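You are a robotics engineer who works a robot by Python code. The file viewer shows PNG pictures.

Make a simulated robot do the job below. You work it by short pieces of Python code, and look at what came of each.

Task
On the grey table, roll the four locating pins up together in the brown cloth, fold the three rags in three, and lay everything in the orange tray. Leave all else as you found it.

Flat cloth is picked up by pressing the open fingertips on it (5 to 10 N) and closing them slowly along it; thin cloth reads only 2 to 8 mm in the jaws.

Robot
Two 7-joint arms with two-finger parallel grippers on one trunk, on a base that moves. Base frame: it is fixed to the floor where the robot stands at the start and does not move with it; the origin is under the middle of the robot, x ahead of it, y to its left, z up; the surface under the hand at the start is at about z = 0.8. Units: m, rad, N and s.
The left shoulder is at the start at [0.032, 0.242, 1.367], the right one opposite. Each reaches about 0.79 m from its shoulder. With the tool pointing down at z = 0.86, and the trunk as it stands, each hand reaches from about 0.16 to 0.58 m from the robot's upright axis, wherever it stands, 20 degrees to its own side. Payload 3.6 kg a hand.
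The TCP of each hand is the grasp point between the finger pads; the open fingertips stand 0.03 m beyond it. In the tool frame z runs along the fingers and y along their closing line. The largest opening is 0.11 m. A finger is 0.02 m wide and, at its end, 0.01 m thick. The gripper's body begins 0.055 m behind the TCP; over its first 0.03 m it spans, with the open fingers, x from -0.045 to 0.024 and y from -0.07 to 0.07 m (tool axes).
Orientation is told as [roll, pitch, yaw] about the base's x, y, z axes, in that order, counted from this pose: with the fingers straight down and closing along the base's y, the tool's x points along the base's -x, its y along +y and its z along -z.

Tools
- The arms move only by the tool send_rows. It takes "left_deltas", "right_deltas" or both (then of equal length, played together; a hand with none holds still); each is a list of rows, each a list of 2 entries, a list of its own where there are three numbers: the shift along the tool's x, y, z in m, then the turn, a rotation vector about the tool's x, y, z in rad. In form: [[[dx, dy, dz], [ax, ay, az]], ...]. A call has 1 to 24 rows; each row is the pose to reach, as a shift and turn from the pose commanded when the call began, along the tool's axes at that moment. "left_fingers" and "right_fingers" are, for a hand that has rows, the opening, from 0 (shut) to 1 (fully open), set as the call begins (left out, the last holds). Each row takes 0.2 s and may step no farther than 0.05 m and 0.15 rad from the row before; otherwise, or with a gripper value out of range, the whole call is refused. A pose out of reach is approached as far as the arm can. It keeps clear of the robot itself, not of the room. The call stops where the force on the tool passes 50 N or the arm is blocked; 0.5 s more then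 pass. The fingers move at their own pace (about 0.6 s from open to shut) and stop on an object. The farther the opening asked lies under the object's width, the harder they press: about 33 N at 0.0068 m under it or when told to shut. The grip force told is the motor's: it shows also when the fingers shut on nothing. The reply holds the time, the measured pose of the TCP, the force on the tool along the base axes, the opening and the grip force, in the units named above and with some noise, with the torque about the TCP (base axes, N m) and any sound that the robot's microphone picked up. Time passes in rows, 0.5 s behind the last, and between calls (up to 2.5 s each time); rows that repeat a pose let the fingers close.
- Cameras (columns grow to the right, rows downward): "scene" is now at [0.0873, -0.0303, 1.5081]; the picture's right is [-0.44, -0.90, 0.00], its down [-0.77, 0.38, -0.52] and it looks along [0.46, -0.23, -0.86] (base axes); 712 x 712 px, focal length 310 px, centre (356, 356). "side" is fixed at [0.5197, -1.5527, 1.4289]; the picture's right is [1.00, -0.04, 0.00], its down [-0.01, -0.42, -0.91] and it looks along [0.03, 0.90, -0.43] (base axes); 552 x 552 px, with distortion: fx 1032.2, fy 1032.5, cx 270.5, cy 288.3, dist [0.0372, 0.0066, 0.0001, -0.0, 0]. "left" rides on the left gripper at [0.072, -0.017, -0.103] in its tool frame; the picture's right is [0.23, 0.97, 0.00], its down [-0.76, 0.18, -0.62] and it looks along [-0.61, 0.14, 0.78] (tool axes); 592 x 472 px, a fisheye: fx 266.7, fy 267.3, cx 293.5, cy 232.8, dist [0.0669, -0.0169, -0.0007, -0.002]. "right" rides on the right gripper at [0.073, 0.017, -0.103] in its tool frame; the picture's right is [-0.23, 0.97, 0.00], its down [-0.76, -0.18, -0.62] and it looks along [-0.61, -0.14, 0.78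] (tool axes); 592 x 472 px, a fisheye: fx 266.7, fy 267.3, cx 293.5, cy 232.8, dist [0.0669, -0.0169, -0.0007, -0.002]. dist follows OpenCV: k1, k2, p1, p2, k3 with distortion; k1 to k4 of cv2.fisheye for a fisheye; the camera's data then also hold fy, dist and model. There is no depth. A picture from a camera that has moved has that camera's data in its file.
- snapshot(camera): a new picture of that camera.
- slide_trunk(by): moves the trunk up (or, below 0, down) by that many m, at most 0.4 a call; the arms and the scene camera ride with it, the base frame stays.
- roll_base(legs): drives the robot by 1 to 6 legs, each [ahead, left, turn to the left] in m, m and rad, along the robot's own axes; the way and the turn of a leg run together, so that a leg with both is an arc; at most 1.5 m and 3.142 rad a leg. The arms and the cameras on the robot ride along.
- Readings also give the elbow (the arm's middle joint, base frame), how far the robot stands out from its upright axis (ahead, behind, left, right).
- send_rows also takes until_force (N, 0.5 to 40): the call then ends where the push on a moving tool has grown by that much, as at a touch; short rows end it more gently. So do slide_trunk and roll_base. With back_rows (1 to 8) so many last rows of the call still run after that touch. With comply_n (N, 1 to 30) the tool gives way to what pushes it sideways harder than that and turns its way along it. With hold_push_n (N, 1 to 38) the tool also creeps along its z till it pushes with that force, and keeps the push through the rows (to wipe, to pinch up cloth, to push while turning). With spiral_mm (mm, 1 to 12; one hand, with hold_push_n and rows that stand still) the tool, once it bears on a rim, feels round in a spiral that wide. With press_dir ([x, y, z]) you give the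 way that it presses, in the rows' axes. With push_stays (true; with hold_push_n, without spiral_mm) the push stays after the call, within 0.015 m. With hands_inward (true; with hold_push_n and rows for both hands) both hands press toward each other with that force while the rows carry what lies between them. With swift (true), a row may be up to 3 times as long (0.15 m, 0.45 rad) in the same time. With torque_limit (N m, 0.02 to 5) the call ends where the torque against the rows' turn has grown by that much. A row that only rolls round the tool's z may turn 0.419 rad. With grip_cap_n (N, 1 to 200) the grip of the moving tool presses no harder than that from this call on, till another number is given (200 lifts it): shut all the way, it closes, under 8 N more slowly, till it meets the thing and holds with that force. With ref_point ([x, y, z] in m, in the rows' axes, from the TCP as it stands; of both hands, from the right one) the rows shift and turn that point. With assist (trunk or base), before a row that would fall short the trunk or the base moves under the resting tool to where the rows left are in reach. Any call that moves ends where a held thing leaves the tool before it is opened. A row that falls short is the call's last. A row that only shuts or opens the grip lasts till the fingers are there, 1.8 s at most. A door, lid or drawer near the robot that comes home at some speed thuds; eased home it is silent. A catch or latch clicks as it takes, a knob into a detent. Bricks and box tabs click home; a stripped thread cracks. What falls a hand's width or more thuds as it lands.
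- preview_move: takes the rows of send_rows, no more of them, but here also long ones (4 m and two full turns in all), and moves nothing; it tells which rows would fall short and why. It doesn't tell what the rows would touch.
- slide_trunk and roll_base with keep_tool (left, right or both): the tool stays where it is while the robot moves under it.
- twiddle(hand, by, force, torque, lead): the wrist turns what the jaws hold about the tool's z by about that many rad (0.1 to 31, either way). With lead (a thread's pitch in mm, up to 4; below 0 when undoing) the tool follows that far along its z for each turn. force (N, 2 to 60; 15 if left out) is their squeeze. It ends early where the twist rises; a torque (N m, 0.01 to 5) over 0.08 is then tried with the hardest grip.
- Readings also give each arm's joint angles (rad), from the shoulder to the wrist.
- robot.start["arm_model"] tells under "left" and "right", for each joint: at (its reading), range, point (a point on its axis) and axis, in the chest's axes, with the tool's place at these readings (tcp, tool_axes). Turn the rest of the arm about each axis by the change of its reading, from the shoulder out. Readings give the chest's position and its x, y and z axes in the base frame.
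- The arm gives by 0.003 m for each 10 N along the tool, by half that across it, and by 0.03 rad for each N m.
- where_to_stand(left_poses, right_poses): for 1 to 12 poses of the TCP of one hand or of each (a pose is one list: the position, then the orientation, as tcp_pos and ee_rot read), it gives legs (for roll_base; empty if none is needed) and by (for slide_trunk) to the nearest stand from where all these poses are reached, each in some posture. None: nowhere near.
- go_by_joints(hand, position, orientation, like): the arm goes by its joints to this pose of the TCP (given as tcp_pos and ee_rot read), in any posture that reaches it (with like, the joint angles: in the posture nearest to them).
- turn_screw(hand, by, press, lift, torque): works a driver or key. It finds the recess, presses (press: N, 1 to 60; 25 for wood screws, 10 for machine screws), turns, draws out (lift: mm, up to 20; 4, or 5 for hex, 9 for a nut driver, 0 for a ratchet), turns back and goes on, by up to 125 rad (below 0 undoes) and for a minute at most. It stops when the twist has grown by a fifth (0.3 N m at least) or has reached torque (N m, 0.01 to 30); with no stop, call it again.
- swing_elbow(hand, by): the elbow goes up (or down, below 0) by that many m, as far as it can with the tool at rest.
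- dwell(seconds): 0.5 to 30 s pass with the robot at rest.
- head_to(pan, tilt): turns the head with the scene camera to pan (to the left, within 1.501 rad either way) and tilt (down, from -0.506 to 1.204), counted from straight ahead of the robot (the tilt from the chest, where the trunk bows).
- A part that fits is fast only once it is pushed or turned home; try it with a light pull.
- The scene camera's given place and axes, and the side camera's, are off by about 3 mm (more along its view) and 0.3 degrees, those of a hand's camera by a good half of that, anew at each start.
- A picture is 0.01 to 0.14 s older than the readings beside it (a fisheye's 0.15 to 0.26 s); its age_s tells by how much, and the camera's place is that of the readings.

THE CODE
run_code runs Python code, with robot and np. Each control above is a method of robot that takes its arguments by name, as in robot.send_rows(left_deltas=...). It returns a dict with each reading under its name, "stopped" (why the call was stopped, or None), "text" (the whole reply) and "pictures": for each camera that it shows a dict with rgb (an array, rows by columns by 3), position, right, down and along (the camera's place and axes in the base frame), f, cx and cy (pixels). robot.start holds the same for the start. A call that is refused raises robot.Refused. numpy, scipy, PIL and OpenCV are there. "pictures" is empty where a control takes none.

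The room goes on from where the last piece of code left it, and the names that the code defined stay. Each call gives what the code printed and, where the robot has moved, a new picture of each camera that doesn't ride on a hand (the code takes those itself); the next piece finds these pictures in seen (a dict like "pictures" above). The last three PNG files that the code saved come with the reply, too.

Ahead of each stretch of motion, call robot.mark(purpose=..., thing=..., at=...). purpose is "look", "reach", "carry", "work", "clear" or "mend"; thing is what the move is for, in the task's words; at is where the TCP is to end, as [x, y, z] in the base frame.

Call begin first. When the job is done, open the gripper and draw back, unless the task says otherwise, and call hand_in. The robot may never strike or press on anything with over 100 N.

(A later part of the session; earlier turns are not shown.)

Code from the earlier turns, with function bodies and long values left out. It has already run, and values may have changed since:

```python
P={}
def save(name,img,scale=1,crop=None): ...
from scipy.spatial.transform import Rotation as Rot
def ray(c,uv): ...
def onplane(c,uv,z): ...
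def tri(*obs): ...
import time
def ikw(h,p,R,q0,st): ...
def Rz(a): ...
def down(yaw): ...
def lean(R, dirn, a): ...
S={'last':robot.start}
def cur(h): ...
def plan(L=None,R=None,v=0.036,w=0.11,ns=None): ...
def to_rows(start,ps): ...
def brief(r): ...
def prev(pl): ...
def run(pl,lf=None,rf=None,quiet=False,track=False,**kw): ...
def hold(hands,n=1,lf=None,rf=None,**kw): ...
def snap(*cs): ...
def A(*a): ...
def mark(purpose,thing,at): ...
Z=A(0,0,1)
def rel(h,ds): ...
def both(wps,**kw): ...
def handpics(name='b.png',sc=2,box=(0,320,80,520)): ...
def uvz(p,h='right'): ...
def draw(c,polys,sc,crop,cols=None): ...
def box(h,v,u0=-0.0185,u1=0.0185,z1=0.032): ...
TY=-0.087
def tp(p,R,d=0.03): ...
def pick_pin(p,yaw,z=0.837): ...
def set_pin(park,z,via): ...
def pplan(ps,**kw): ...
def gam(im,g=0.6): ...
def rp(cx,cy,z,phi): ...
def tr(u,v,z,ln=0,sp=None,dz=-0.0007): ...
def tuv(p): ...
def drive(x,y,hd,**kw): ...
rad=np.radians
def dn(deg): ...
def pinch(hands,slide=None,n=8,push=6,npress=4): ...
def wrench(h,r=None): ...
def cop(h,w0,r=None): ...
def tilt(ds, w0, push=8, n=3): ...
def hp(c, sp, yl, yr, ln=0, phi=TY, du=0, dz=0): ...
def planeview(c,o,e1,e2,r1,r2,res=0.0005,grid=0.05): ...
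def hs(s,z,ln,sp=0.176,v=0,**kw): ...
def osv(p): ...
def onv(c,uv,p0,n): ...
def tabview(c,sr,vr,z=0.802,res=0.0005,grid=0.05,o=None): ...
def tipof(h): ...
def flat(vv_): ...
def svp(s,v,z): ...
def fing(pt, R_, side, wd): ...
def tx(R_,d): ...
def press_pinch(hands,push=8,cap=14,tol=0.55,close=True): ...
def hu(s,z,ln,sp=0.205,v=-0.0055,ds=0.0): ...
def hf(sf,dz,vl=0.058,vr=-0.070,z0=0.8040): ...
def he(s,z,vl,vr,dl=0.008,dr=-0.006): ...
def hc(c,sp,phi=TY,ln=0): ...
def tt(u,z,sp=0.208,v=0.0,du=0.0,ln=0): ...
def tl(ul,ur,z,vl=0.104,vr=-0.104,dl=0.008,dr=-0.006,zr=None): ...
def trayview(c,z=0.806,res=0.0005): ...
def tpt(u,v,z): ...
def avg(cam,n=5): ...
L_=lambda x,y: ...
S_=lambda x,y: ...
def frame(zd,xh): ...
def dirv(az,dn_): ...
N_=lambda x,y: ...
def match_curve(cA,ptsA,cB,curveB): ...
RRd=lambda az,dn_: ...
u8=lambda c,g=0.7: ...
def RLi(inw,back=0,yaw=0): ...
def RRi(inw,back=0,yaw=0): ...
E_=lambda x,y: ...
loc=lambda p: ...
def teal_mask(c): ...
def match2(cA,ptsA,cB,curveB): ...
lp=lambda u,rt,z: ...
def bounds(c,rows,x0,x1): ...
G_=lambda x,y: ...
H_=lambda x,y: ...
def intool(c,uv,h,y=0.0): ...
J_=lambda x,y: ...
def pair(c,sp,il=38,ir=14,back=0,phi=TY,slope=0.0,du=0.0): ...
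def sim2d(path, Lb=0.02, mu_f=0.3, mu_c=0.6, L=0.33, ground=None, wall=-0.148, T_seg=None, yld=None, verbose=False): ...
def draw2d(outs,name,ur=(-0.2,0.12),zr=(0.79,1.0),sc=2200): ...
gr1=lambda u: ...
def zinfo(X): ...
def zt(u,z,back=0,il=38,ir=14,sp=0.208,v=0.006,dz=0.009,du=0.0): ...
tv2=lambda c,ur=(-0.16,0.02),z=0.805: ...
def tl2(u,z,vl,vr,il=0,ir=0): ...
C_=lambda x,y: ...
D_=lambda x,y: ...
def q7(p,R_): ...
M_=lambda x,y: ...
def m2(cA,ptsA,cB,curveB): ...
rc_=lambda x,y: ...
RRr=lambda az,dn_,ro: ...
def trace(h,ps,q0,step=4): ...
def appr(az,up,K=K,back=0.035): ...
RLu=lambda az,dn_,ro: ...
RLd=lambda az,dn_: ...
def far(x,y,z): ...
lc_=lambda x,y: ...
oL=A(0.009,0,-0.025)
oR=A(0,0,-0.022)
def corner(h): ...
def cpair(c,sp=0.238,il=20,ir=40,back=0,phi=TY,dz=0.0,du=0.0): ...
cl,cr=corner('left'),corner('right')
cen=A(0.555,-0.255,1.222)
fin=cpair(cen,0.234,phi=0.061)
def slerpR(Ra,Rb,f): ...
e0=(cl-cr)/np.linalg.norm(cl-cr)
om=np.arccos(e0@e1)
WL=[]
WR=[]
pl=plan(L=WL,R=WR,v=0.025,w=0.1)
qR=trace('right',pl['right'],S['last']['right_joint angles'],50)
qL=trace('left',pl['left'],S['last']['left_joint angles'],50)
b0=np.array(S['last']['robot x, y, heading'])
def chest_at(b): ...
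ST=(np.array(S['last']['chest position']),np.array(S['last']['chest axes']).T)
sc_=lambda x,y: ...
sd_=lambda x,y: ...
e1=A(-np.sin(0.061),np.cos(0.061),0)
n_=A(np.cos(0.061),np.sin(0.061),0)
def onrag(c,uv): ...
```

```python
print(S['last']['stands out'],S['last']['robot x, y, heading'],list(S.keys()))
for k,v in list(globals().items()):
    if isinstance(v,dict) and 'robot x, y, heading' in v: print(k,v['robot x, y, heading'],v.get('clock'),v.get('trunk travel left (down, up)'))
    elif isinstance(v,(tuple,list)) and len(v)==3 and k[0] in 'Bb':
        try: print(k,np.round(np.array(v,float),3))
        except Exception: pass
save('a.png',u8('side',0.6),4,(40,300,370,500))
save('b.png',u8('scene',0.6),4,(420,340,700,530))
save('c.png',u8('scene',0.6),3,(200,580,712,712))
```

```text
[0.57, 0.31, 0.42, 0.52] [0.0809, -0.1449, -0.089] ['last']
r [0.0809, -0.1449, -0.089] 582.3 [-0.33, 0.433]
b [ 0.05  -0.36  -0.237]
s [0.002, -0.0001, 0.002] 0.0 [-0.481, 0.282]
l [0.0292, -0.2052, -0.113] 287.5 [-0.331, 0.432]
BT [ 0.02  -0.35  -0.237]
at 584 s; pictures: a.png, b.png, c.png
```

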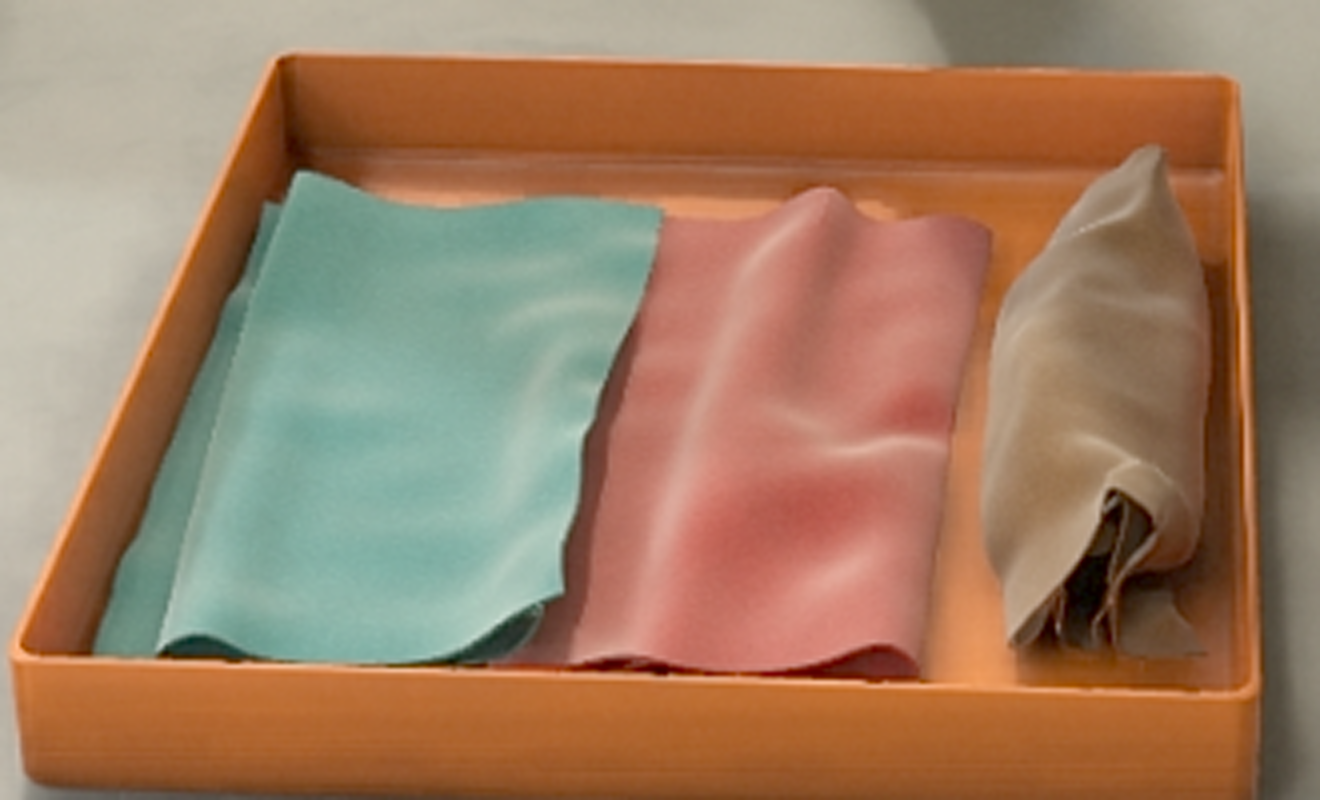

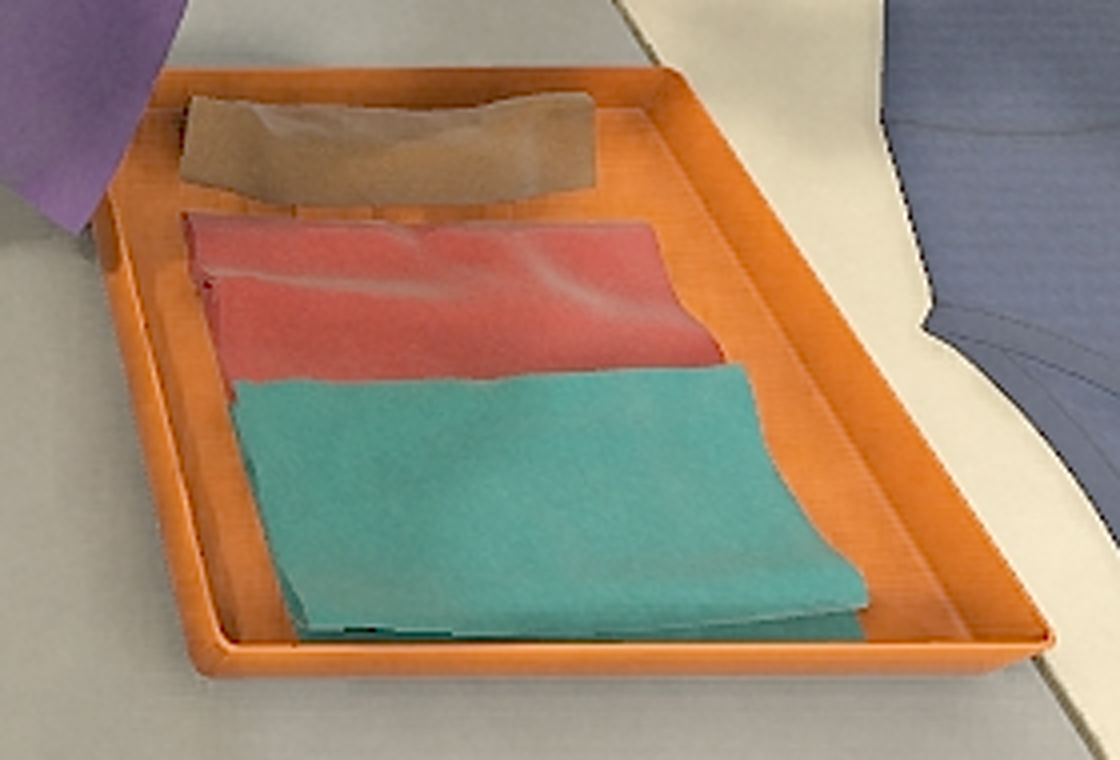

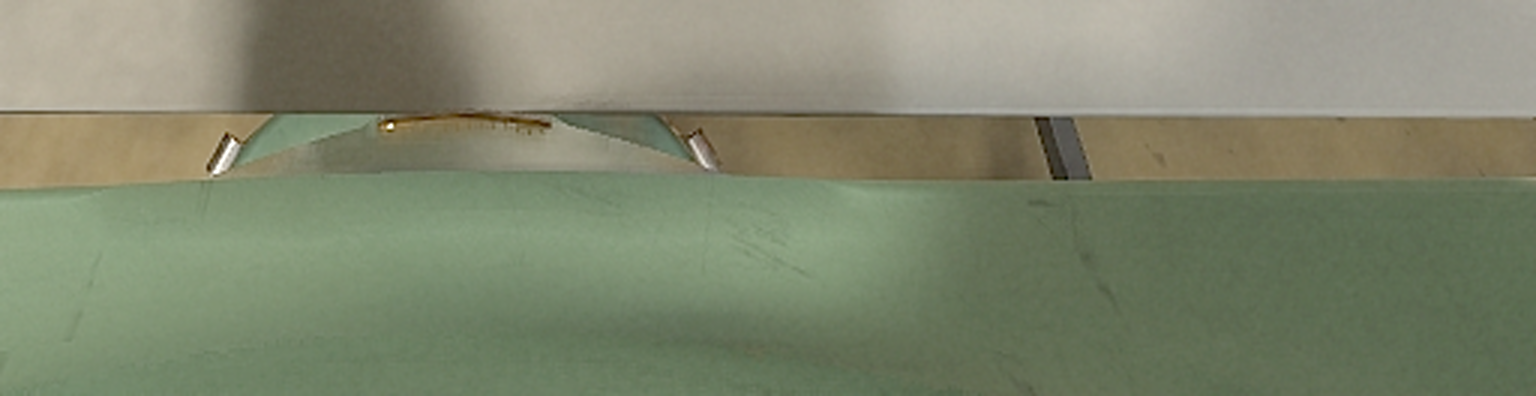

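```python
sc_=lambda x,y:(420+x/4,340+y/4); sd_=lambda x,y:(40+x/4,300+y/4)
for nm,a,b in [('rim farleft?',(665,67),(1255,697)),('rim nearleft',(205,648),(283,56)),('rim nearright',(1053,638),(14,650)),('teal FR',(748,366),(562,597)),('teal FL',(236,381),(662,210)),('teal NL fold',(308,622),(300,172)),('teal NR fold',(867,590),(185,636)),('red FL',(187,213),(990,230)),('ridge',(205,275),(828,188)),('red FR',(655,226),(905,650)),('roll L',(192,97),(1152,146)),('roll Lnear',(181,180),(1060,235)),('roll Rnear',(596,188),(1010,645)),('roll Rtop',(590,94),(1115,490))]:
    q,e=tri((P['scene'],sc_(*a)),(P['side'],sd_(*b))); print(nm,np.round(tuv(q),3),e)
print(onplane(P['scene'],(554,630),0.03))
```

```text
rim farleft? [ 0.158 -0.17 ] [0.0041, 0.0041]
rim nearleft [-0.148  0.168] [0.0021, 0.0021]
rim nearright [-0.148 -0.173] [0.0025, 0.0025]
teal FR [-0.02  -0.125] [0.0015, 0.0015]
teal FL [-0.02   0.114] [0.0028, 0.0028]
teal NL fold [-0.134  0.117] [0.0021, 0.0021]
teal NR fold [-0.119 -0.13 ] [0.0003, 0.0003]
red FL [0.082 0.113] [0.0023, 0.0023]
ridge [0.033 0.118] [0.0045, 0.0045]
red FR [ 0.068 -0.129] [0.0008, 0.0008]
roll L [0.132 0.107] [0.004, 0.004]
roll Lnear [0.104 0.111] [0.0025, 0.0025]
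roll Rnear [ 0.095 -0.114] [0.0023, 0.0023]
roll Rtop [ 0.124 -0.103] [0.0049, 0.0049]
[ 0.161 -0.791  0.03 ]
at 584 s; pictures: none, as the robot has not moved
```

```python
for nm,a,b in [('rim farright',(665,67),(1255,697)),('rim nearleft',(205,648),(283,56)),('rim nearright',(1053,638),(14,650)),('teal FR',(748,366),(562,597)),('teal FL',(236,381),(662,210)),('teal NL fold',(308,622),(300,172)),('teal NR fold',(867,590),(185,636)),('red FL',(187,213),(990,230)),('ridge',(205,275),(828,188)),('red FR',(655,226),(905,650)),('roll L',(192,97),(1152,146)),('roll Lnear',(181,180),(1060,235)),('roll Rnear',(596,188),(1010,645)),('roll Rtop',(590,94),(1115,490))]:
    q,e=tri((P['scene'],sc_(*a)),(P['side'],sd_(*b))); print(nm,np.round(tuv(q),3),round(q[2],3),e)
gr2=lambda u: np.interp(u,[-0.2,-0.135,-0.10,-0.055,-0.035,-0.025,-0.02,0.02,0.03,0.04,0.075,0.08,0.088,0.10,0.12,0.15],[0.82,0.82,0.812,0.812,0.821,0.821,0.811,0.811,0.815,0.811,0.813,0.805,0.815,0.83,0.836,0.83])
def zpath(sh=0.102,dz=0.009):
    return [(u+sh,z+dz) for u,z in [(0.072,0.955),(0.028,0.995),(-0.015,1.012),(-0.05,1.0),(-0.10,0.964),(-0.149,0.926),(-0.154,0.907),(-0.135,0.894),(-0.10,0.873),(-0.073,0.849),(-0.064,0.835),(-0.057,0.829)]]
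def timed(pts,v=0.08):
    out=[(*pts[0],0,0)]
    for a,b in zip(pts[:-1],pts[1:]): out.append((*b,0,max(0.2,np.hypot(b[0]-a[0],b[1]-a[1])/v)))
    return out
td=[(-0.12,1.16),(-0.09,1.145),(-0.045,1.125),(-0.01,1.105),(0.04,1.07),(0.10,1.02)]
outs=[]
t0=time.time()
for Lb,mu in [(0.016,0.6),(0.02,0.6),(0.016,1.0),(0.02,1.0)]:
    o_=sim2d(timed(td+zpath()),Lb,mu,mu,0.335,gr2,wall=-0.3); outs.append(o_); print(Lb,mu,[round(X[0,0],3) for X in o_[:7]],zinfo(o_[-1]))
print(time.time()-t0)
draw2d(outs,'a.png',(-0.14,0.2),(0.79,1.05),1800)
```

```text
rim farright [ 0.158 -0.17 ] 0.837 [0.0041, 0.0041]
rim nearleft [-0.148  0.168] 0.833 [0.0021, 0.0021]
rim nearright [-0.148 -0.173] 0.84 [0.0025, 0.0025]
teal FR [-0.02  -0.125] 0.828 [0.0015, 0.0015]
teal FL [-0.02   0.114] 0.811 [0.0028, 0.0028]
teal NL fold [-0.134  0.117] 0.819 [0.0021, 0.0021]
teal NR fold [-0.119 -0.13 ] 0.815 [0.0003, 0.0003]
red FL [0.082 0.113] 0.807 [0.0023, 0.0023]
ridge [0.033 0.118] 0.819 [0.0045, 0.0045]
red FR [ 0.068 -0.129] 0.817 [0.0008, 0.0008]
roll L [0.132 0.107] 0.842 [0.004, 0.004]
roll Lnear [0.104 0.111] 0.807 [0.0025, 0.0025]
roll Rnear [ 0.095 -0.114] 0.81 [0.0023, 0.0023]
roll Rtop [ 0.124 -0.103] 0.853 [0.0049, 0.0049]
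0.016 0.6 [np.float64(-0.121), np.float64(-0.121), np.float64(-0.11), np.float64(-0.109), np.float64(-0.109), np.float64(-0.085), np.float64(-0.084)] {'edge': np.float64(-0.083), 'f1': np.float64(0.049), 's1': np.float64(0.14), 'f2': np.float64(-0.029), 's2': np.float64(0.23), 'h1': np.float64(0.021), 'h2': np.float64(0.031)}
0.02 0.6 [np.float64(-0.121), np.float64(-0.121), np.float64(-0.116), np.float64(-0.11), np.float64(-0.109), np.float64(-0.086), np.float64(-0.084)] {'edge': np.float64(-0.084), 'f1': np.float64(0.05), 's1': np.float64(0.14), 'f2': np.float64(-0.036), 's2': np.float64(0.24), 'h1': np.float64(0.026), 'h2': np.float64(0.038)}
0.016 1.0 [np.float64(-0.121), np.float64(-0.121), np.float64(-0.121), np.float64(-0.12), np.float64(-0.119), np.float64(-0.104), np.float64(-0.093)] {'edge': np.float64(-0.093), 'f1': np.float64(0.043), 's1': np.float64(0.145), 'f2': np.float64(-0.03), 's2': np.float64(0.23), 'h1': np.float64(0.024), 'h2': np.float64(0.033)}
0.02 1.0 [np.float64(-0.121), np.float64(-0.121), np.float64(-0.121), np.float64(-0.12), np.float64(-0.119), np.float64(-0.102), np.float64(-0.094)] {'edge': np.float64(-0.093), 'f1': np.float64(0.046), 's1': np.float64(0.145), 'f2': np.float64(-0.034), 's2': np.float64(0.24), 'h1': np.float64(0.028), 'h2': np.float64(0.037)}
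13.828776121139526
at 584 s; pictures: a.png
```

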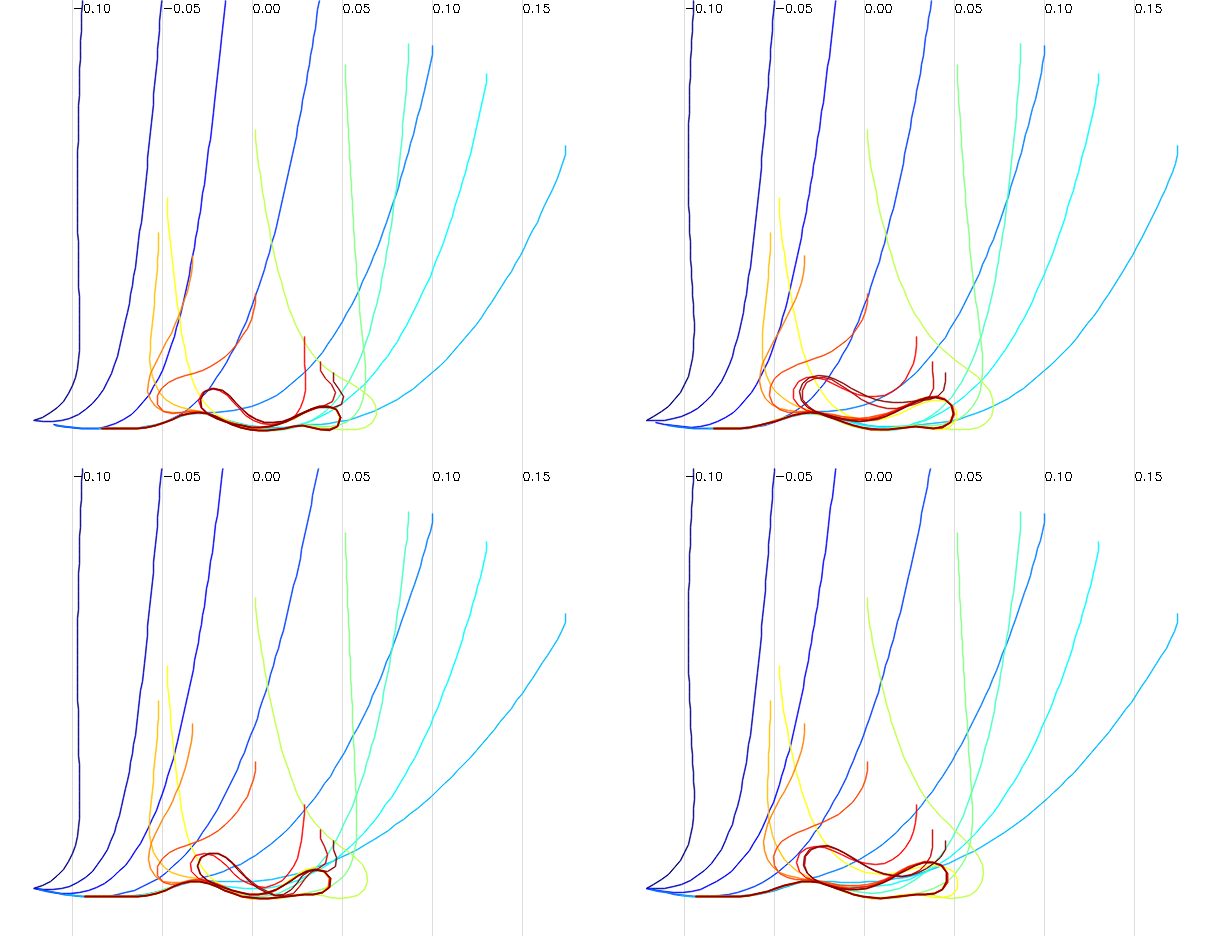

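```python
def zi(X):
    d=zinfo(X); return {k:float(v) for k,v in d.items()}
tdA=[(-0.075,1.166),(-0.045,1.151),(-0.005,1.127),(0.04,1.092),(0.085,1.05),(0.105,1.022)]
bkB=[(0.085,1.016),(0.049,1.009),(0.0,0.974),(-0.05,0.936),(-0.055,0.917)]
fwC=[(-0.036,0.904),(-0.001,0.883),(0.025,0.859),(0.033,0.845),(0.037,0.839)]
outs=[]
for Lb,mu in [(0.016,0.6),(0.02,0.6),(0.014,1.0),(0.018,1.0)]:
    o_=sim2d(timed(tdA+bkB+fwC),Lb,mu,mu,0.335,gr2,wall=-0.3); outs.append(o_); print(Lb,mu,[float(round(X[0,0],3)) for X in o_[:7]],zi(o_[-1]))
draw2d(outs,'a.png',(-0.10,0.16),(0.79,1.0),2400)
```

```text
0.016 0.6 [-0.066, -0.066, -0.066, -0.066, -0.065, -0.065, -0.065] {'edge': -0.065, 'f1': 0.056, 's1': 0.13, 'f2': -0.033, 's2': 0.23, 'h1': 0.022, 'h2': 0.033}
0.02 0.6 [-0.066, -0.065, -0.066, -0.065, -0.065, -0.065, -0.065] {'edge': -0.065, 'f1': 0.055, 's1': 0.13, 'f2': -0.036, 's2': 0.235, 'h1': 0.025, 'h2': 0.037}
0.014 1.0 [-0.066, -0.066, -0.066, -0.066, -0.066, -0.066, -0.066] {'edge': -0.066, 'f1': 0.058, 's1': 0.13, 'f2': -0.031, 's2': 0.23, 'h1': 0.02, 'h2': 0.031}
0.018 1.0 [-0.066, -0.066, -0.066, -0.066, -0.066, -0.066, -0.066] {'edge': -0.066, 'f1': 0.056, 's1': 0.13, 'f2': -0.034, 's2': 0.23, 'h1': 0.023, 'h2': 0.034}
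at 584 s; pictures: a.png
```

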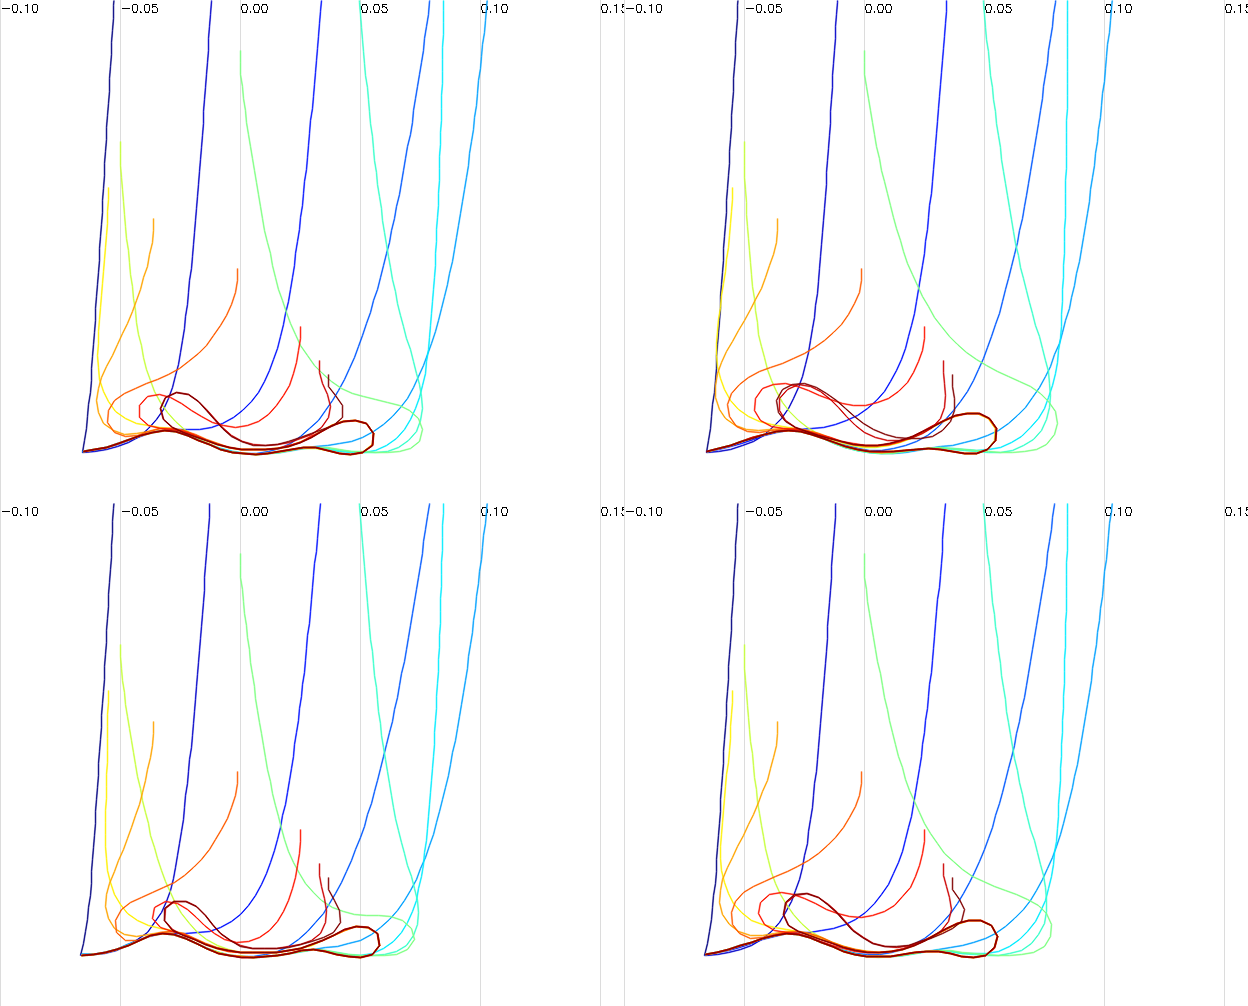

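```python
gr2=lambda u: np.interp(u,[-0.2,-0.135,-0.105,-0.06,-0.035,-0.025,-0.018,0.02,0.03,0.04,0.075,0.08,0.088,0.10,0.12,0.15],[0.818,0.818,0.811,0.811,0.819,0.819,0.811,0.811,0.814,0.811,0.813,0.805,0.815,0.83,0.836,0.83])
tdA=[(-0.105,1.168),(-0.075,1.152),(-0.035,1.128),(0.01,1.094),(0.052,1.055),(0.07,1.03)]
bkB=[(0.05,1.024),(0.012,1.014),(-0.04,0.978),(-0.09,0.938),(-0.097,0.917)]
fwC=[(-0.08,0.904),(-0.046,0.885),(-0.021,0.862),(-0.013,0.849),(-0.009,0.842)]
outs=[]
for Lb,mu in [(0.016,0.6),(0.02,0.6),(0.014,1.0),(0.018,1.0)]:
    o_=sim2d(timed(tdA+bkB+fwC),Lb,mu,mu,0.335,gr2,wall=-0.3); outs.append(o_); print(Lb,mu,[float(round(X[0,0],3)) for X in o_[:7]],zi(o_[-1]))
draw2d(outs,'a.png',(-0.14,0.12),(0.79,1.0),2400)
# the same model on the teal path, for comparison with what really came out (-0.147, -0.037, -0.138)
tp_=[(-0.147,1.135),(-0.11,1.10),(-0.03,1.03)]+zpath(0,0)
o_=sim2d(timed(tp_),0.016,0.3,0.6,0.33,gr1); print(zi(o_[-1]))
```

```text
0.016 0.6 [-0.093, -0.089, -0.089, -0.089, -0.089, -0.089, -0.089] {'edge': -0.089, 'f1': 0.027, 's1': 0.12, 'f2': -0.082, 's2': 0.24, 'h1': 0.023, 'h2': 0.025}
0.02 0.6 [-0.093, -0.089, -0.089, -0.089, -0.089, -0.089, -0.089] {'edge': -0.089, 'f1': 0.026, 's1': 0.125, 'f2': -0.083, 's2': 0.245, 'h1': 0.027, 'h2': 0.028}
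0.014 1.0 [-0.093, -0.089, -0.089, -0.089, -0.089, -0.089, -0.089] {'edge': -0.089, 'f1': 0.027, 's1': 0.12, 'f2': -0.081, 's2': 0.24, 'h1': 0.02, 'h2': 0.023}
0.018 1.0 [-0.093, -0.089, -0.089, -0.089, -0.089, -0.089, -0.089] {'edge': -0.089, 'f1': 0.027, 's1': 0.125, 'f2': -0.082, 's2': 0.245, 'h1': 0.025, 'h2': 0.026}
{'edge': -0.147, 'f1': -0.039, 's1': 0.115, 'f2': -0.141, 's2': 0.225, 'h1': 0.016, 'h2': 0.016}
at 584 s; pictures: a.png
```

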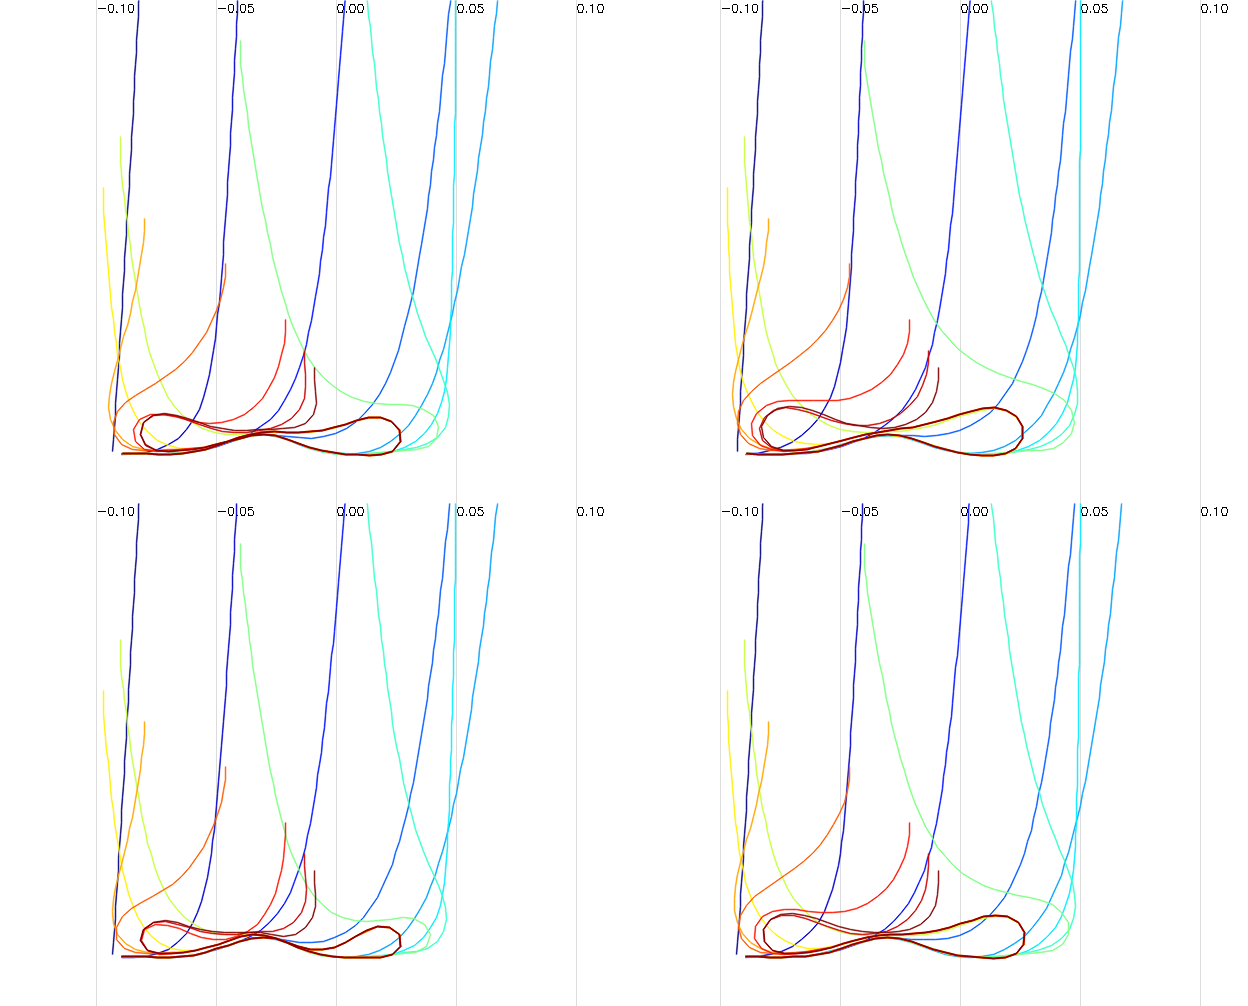

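```python
B2=np.array([0.035,-0.35,-0.22]); b0=np.array(S['last']['robot x, y, heading'])
q=tpt(-0.11,-0.005,1.218); rel_=Rz(-B2[2])@(q-A(B2[0],B2[1],0)); cen=A(b0[0],b0[1],0)+Rz(b0[2])@rel_; phi=TY-B2[2]+b0[2]
print(cen,phi)
a=cpair(cen,0.240,phi=phi)
pl=pplan([a],v=0.02); rr=prev(pl)
if 'every row' in rr['text']:
    mark('carry','purple rag',a[0][0])
    r=run(pl)
    avg('scene',6); avg('side',6)
    avg('scene',3); avg('side',3)
    save('b.png',u8('scene',0.55),2.6,(220,130,660,540))
    save('c.png',u8('side',0.45),3.5,(70,0,300,320))
```

```text
[ 0.447 -0.279  1.218] 0.04400000000000001
preview n=6: right hand would fall short: row 5, 6 (row 5: joint 5 at its end (1 is at the shoulder); short by 0.017 m and 0.0 rad; another posture of the arm reaches the last pose; with assist the robot looks for a place from which the rows are in reach)
at 584 s; pictures: scene, side
```

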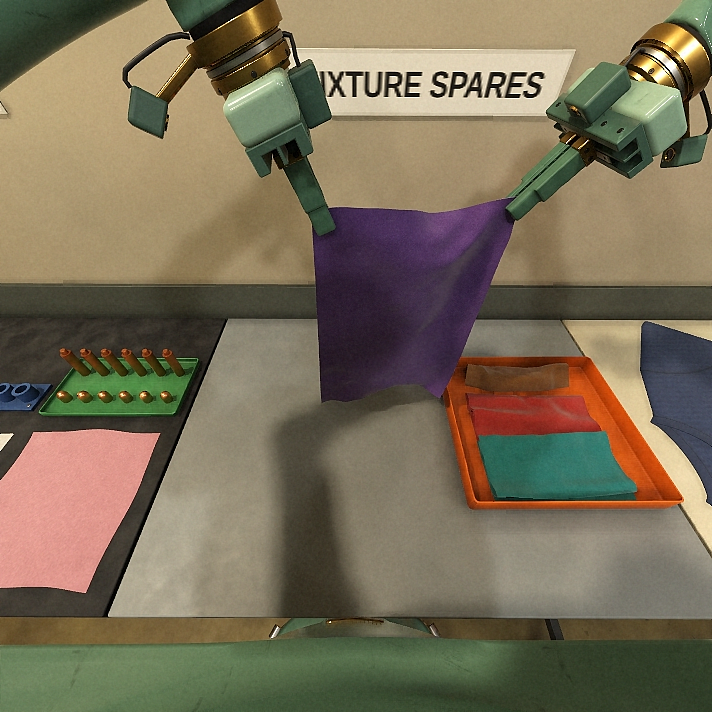

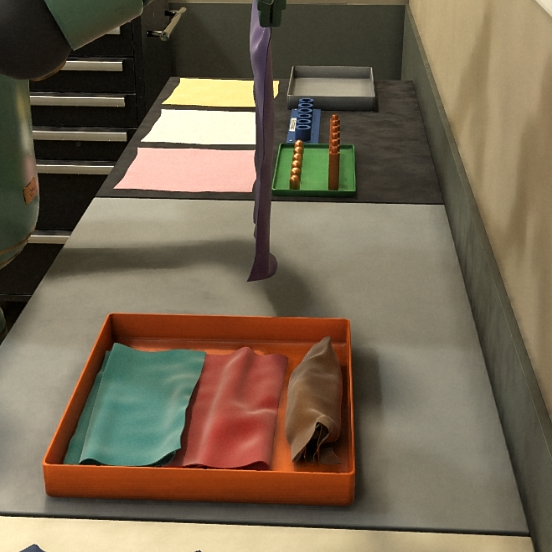

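```python
ST=(np.array(S['last']['chest position']),np.array(S['last']['chest axes']).T)
for B2,back in [(np.array([0.015,-0.355,-0.237]),0),(np.array([0.02,-0.355,-0.237]),8)]:
    q=tpt(-0.11,-0.005,1.218); rel_=Rz(-B2[2])@(q-A(B2[0],B2[1],0)); cen=A(b0[0],b0[1],0)+Rz(b0[2])@rel_; phi=TY-B2[2]+b0[2]
    print(cen,phi); a=cpair(cen,0.240,phi=phi,back=back); pl=pplan([a],v=0.02); rr=prev(pl)
    st=chest_at(B2); ql,qr=S['last']['left_joint angles'],S['last']['right_joint angles']
    for u,z in [(-0.11,1.2),(-0.035,1.128),(0.07,1.03),(-0.097,0.917),(-0.009,0.842)]:
        a=cpair(tpt(u,0,z+0.019),back=back if z>1.15 else 0); ql,el_,_=ikw('left',*a[0],ql,st); qr,er_,_=ikw('right',*a[1],qr,st); print(u,z,np.round(ql,2),round(el_,3),np.round(qr,2),round(er_,3))
```

```text
[ 0.469 -0.264  1.218] 0.061
preview n=5: every row is in reach
-0.11 1.2 [ 2.02  0.49 -1.31  1.92  2.53 -1.81  0.67] 0.0 [ 1.77  1.04 -1.16  1.83  2.86 -1.87 -0.18] 0.0
-0.035 1.128 [ 1.8   0.49 -1.33  1.78  2.32 -1.79  0.46] 0.0 [ 1.61  0.89 -1.18  1.6   2.68 -1.81 -0.38] 0.0
0.07 1.03 [ 1.56  0.38 -1.3   1.37  2.1  -1.75  0.07] 0.0 [ 1.49  0.56 -1.19  1.01  2.54 -1.83 -0.72] 0.0
-0.097 0.917 [ 1.32  0.54 -1.46  2.03  1.67 -1.52  0.49] 0.0 [ 1.06  1.04 -1.17  1.82  2.25 -1.36 -0.76] 0.0
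-0.009 0.842 [ 1.19  0.45 -1.42  1.59  1.63 -1.39  0.06] 0.0 [ 1.07  0.71 -1.18  1.27  2.25 -1.43 -1.  ] 0.0
[ 0.464 -0.265  1.218] 0.061
preview n=5: every row is in reach
-0.11 1.2 [ 2.06  0.5  -1.31  2.02  2.41 -1.78  0.72] 0.0 [ 1.72  1.11 -1.08  1.93  2.74 -1.76 -0.27] 0.0
-0.035 1.128 [ 1.81  0.5  -1.34  1.8   2.32 -1.78  0.47] 0.0 [ 1.61  0.91 -1.18  1.62  2.68 -1.8  -0.38] 0.0
0.07 1.03 [ 1.57  0.39 -1.31  1.39  2.1  -1.74  0.09] 0.0 [ 1.49  0.58 -1.2   1.05  2.53 -1.82 -0.71] 0.0
-0.097 0.917 [ 1.32  0.54 -1.48  2.05  1.66 -1.52  0.51] 0.0 [ 1.06  1.05 -1.17  1.84  2.24 -1.35 -0.76] 0.0
-0.009 0.842 [ 1.19  0.46 -1.43  1.61  1.62 -1.38  0.08] 0.0 [ 1.06  0.72 -1.18  1.29  2.25 -1.42 -1.  ] 0.0
at 584 s; pictures: scene, side
```

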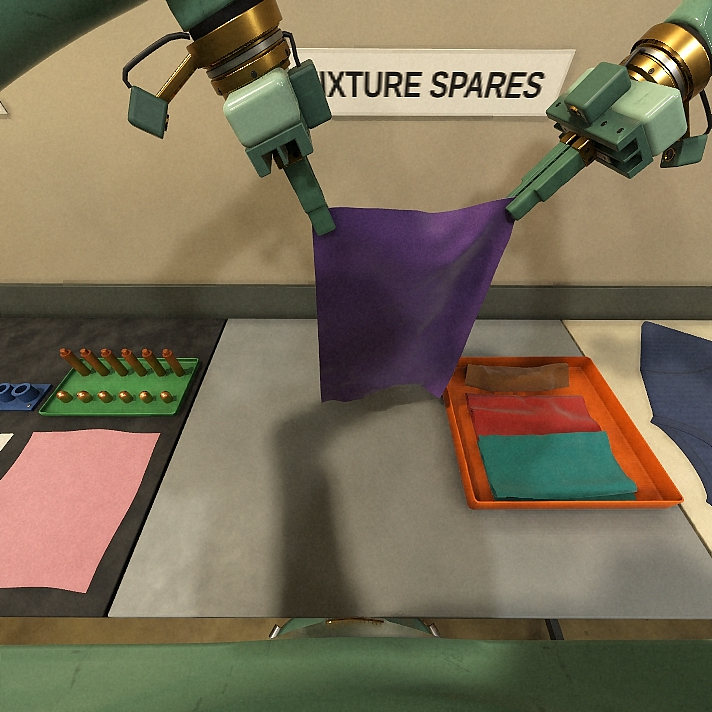

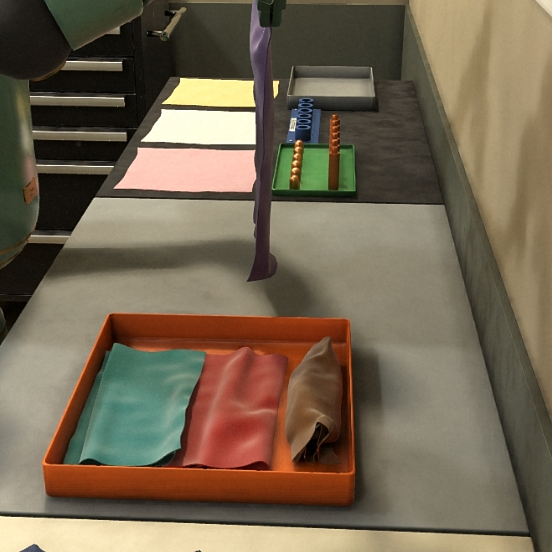

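```python
B2=np.array([0.015,-0.355,-0.237])
q=tpt(-0.11,-0.005,1.218); rel_=Rz(-B2[2])@(q-A(B2[0],B2[1],0)); cen=A(b0[0],b0[1],0)+Rz(b0[2])@rel_; phi=TY-B2[2]+b0[2]
a=cpair(cen,0.240,phi=phi,back=4); pl=pplan([a],v=0.016); rr=prev(pl)
if 'every row' in rr['text']:
    mark('carry','purple rag',a[0][0])
    r=run(pl)
    avg('scene',6); avg('side',6)
    avg('scene',3); avg('side',3)
    save('b.png',u8('scene',0.55),2.6,(220,130,660,540))
    save('c.png',u8('side',0.45),3.5,(70,0,300,320))
```

```text
preview n=6: every row is in reach
t=585.8 stop=None
 l p=[0.4615, -0.1504, 1.2252] rpy=[ 0.072 -0.353 -1.536] F=[1.1 0.  0.3] w=0.0020 g=20.8 q=[ 2.04  0.49 -1.32  1.96  2.46 -1.78  0.68] el=[0.44 0.19 1.32]
 r p=[0.4763, -0.3892, 1.224] rpy=[-0.088 -0.7    1.691] F=[-0.1  0.1  0.2] w=0.0019 g=20.0 q=[ 1.73  1.08 -1.11  1.86  2.81 -1.83 -0.23] el=[ 0.27 -0.66  1.24]
  left joints allow a turn about the tool's z of: [4.363, -2.967] | right joints allow a turn about the tool's z of: [3.316, -3.142] (wall 9s)
at 588 s; pictures: scene, side, b.png, c.png
```

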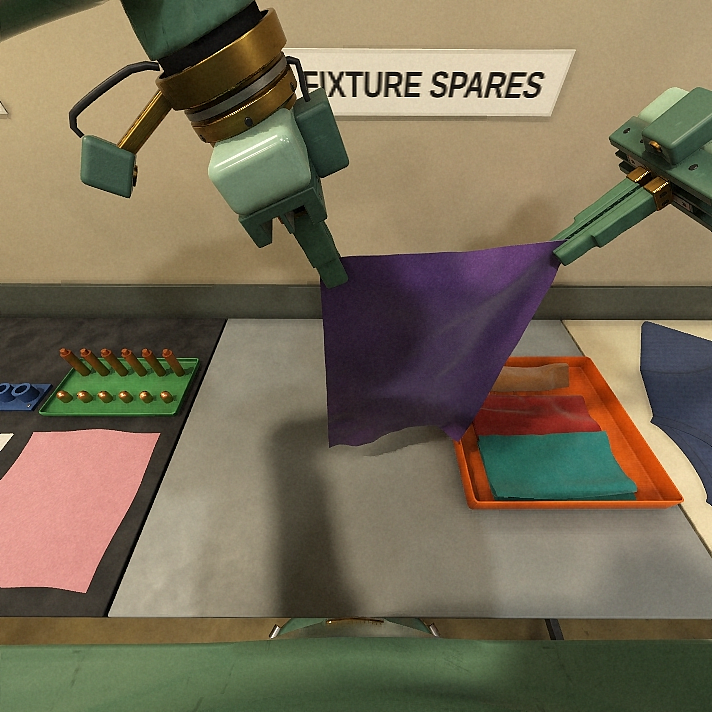

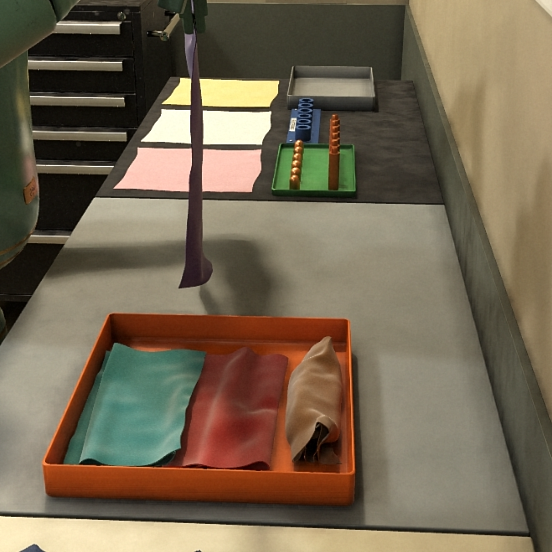

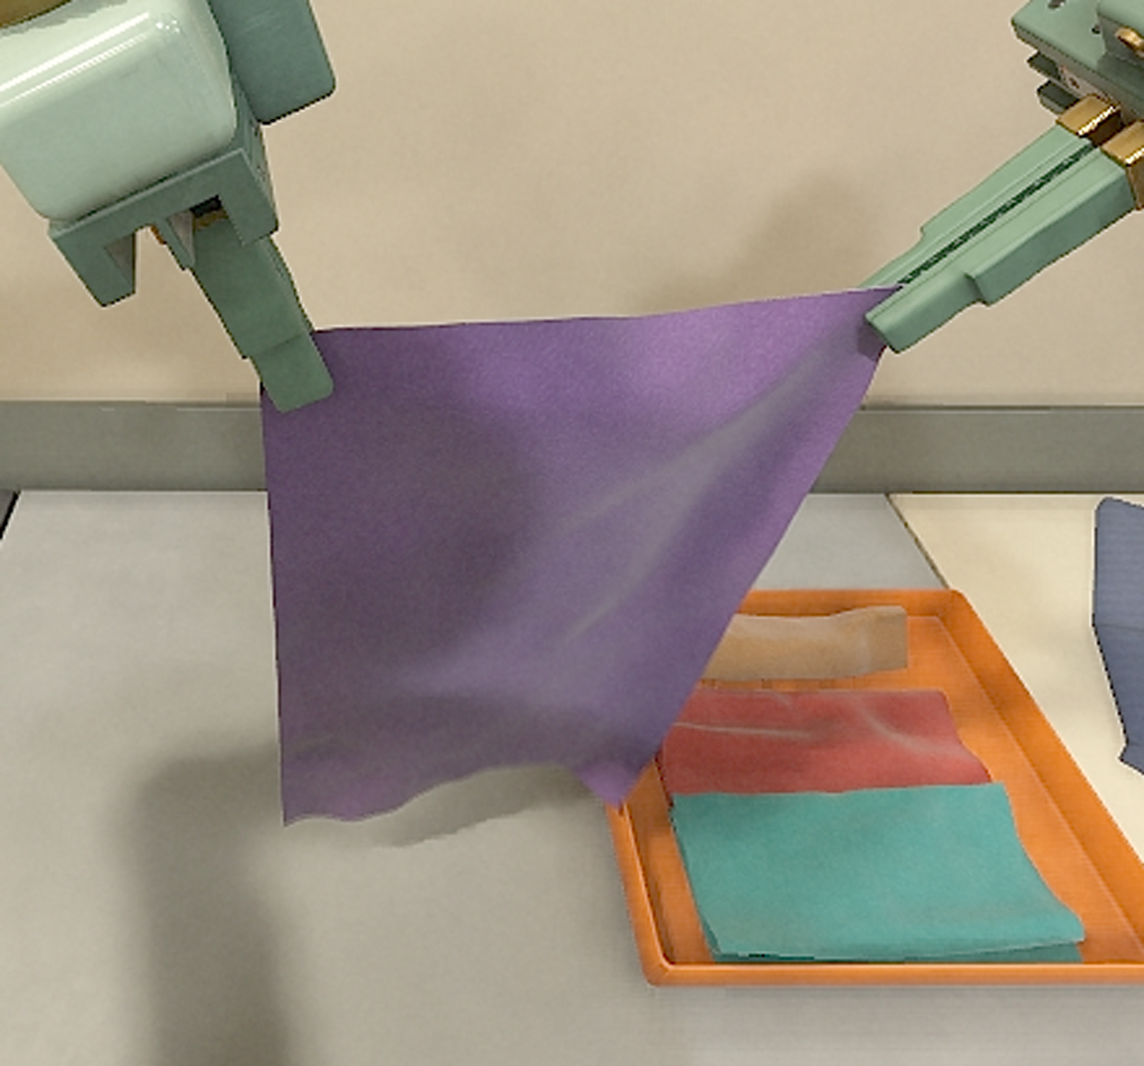

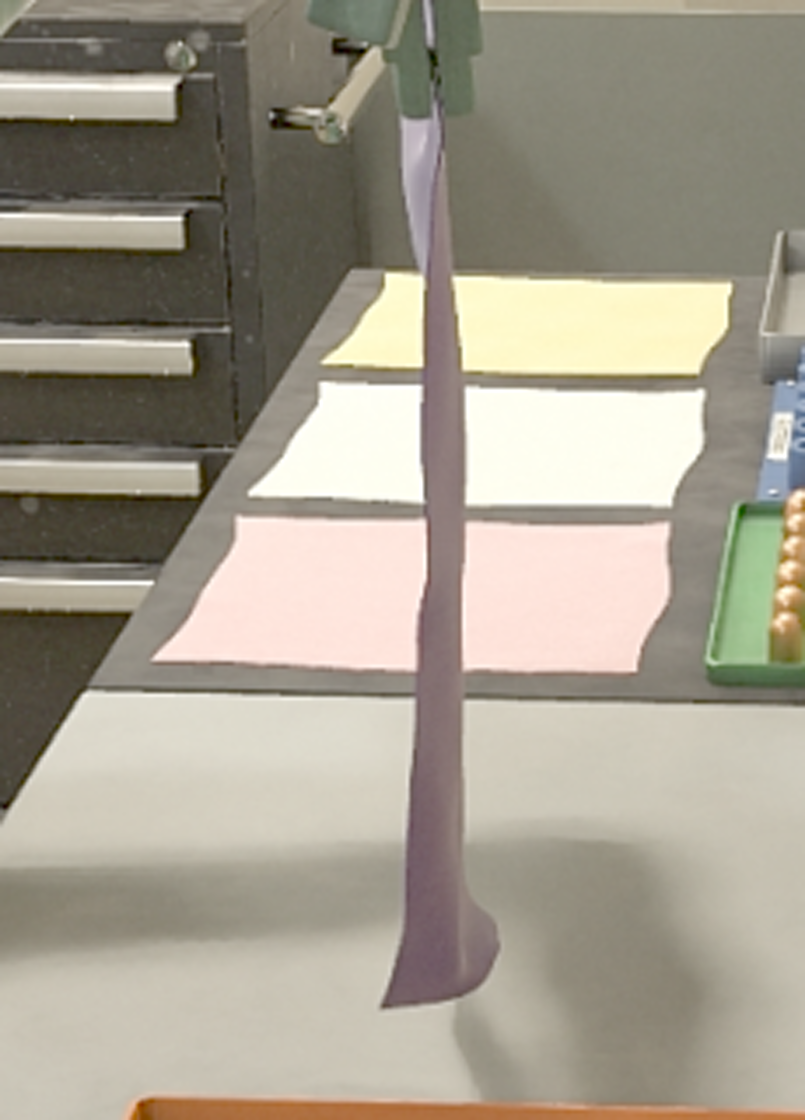

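```python
sc_=lambda x,y:(220+x/2.6,130+y/2.6); sd_=lambda x,y:(70+x/3.5,y/3.5)
e1=A(-np.sin(phi),np.cos(phi),0); n_=A(np.cos(phi),np.sin(phi),0)
rl=lambda q: np.round([(q-cen)@n_,(q-cen)@e1,q[2]],4)
q,e=tri((P['scene'],sc_(615,808)),(P['side'],sd_(381,1009))); print('BR',rl(q),e)
for a,b in [((572,768),(470,992)),((530,764),(499,945)),((490,768),(490,915))]:
    q,e=tri((P['scene'],sc_(*a)),(P['side'],sd_(*b))); print(rl(q),e)
for nm,uv in [('topL',(317,330)),('topmid',(620,316)),('topR',(903,286)),('edgeL',(261,385)),('edgeL2',(273,600)),('edgeR',(886,350)),('edgeR2',(760,580)),('edgeR3',(655,760)),('BL',(285,826)),('tipL',(306,403)),('tipR',(880,335))]: print(nm,onrag(P['scene'],sc_(*uv)))
for h in ('left','right'): print(h,rl(tipof(h)))
avg('left',3); avg('right',3)
save('a.png',np.hstack([u8('left',0.55)[0:280,200:400],u8('right',0.5)[0:280,200:400]]),3.5)
```

```text
BR [-0.027 -0.084  0.867] [0.0034, 0.0034]
[ 0.007 -0.067  0.865] [0.0038, 0.0038]
[ 0.016 -0.037  0.869] [0.0004, 0.0004]
[ 0.015 -0.009  0.87 ] [0.0019, 0.0019]
topL [0.101 1.225]
topmid [-0.005  1.221]
topR [-0.11   1.224]
edgeL [0.121 1.206]
edgeL2 [0.126 1.092]
edgeR [-0.118  1.197]
edgeR2 [-0.12   1.064]
edgeR3 [-0.118  0.882]
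BL [0.135 0.862]
tipL [0.106 1.197]
tipR [-0.112  1.204]
left [0.001 0.103 1.198]
right [ 0.001 -0.106  1.201]
at 588 s; pictures: a.png
```

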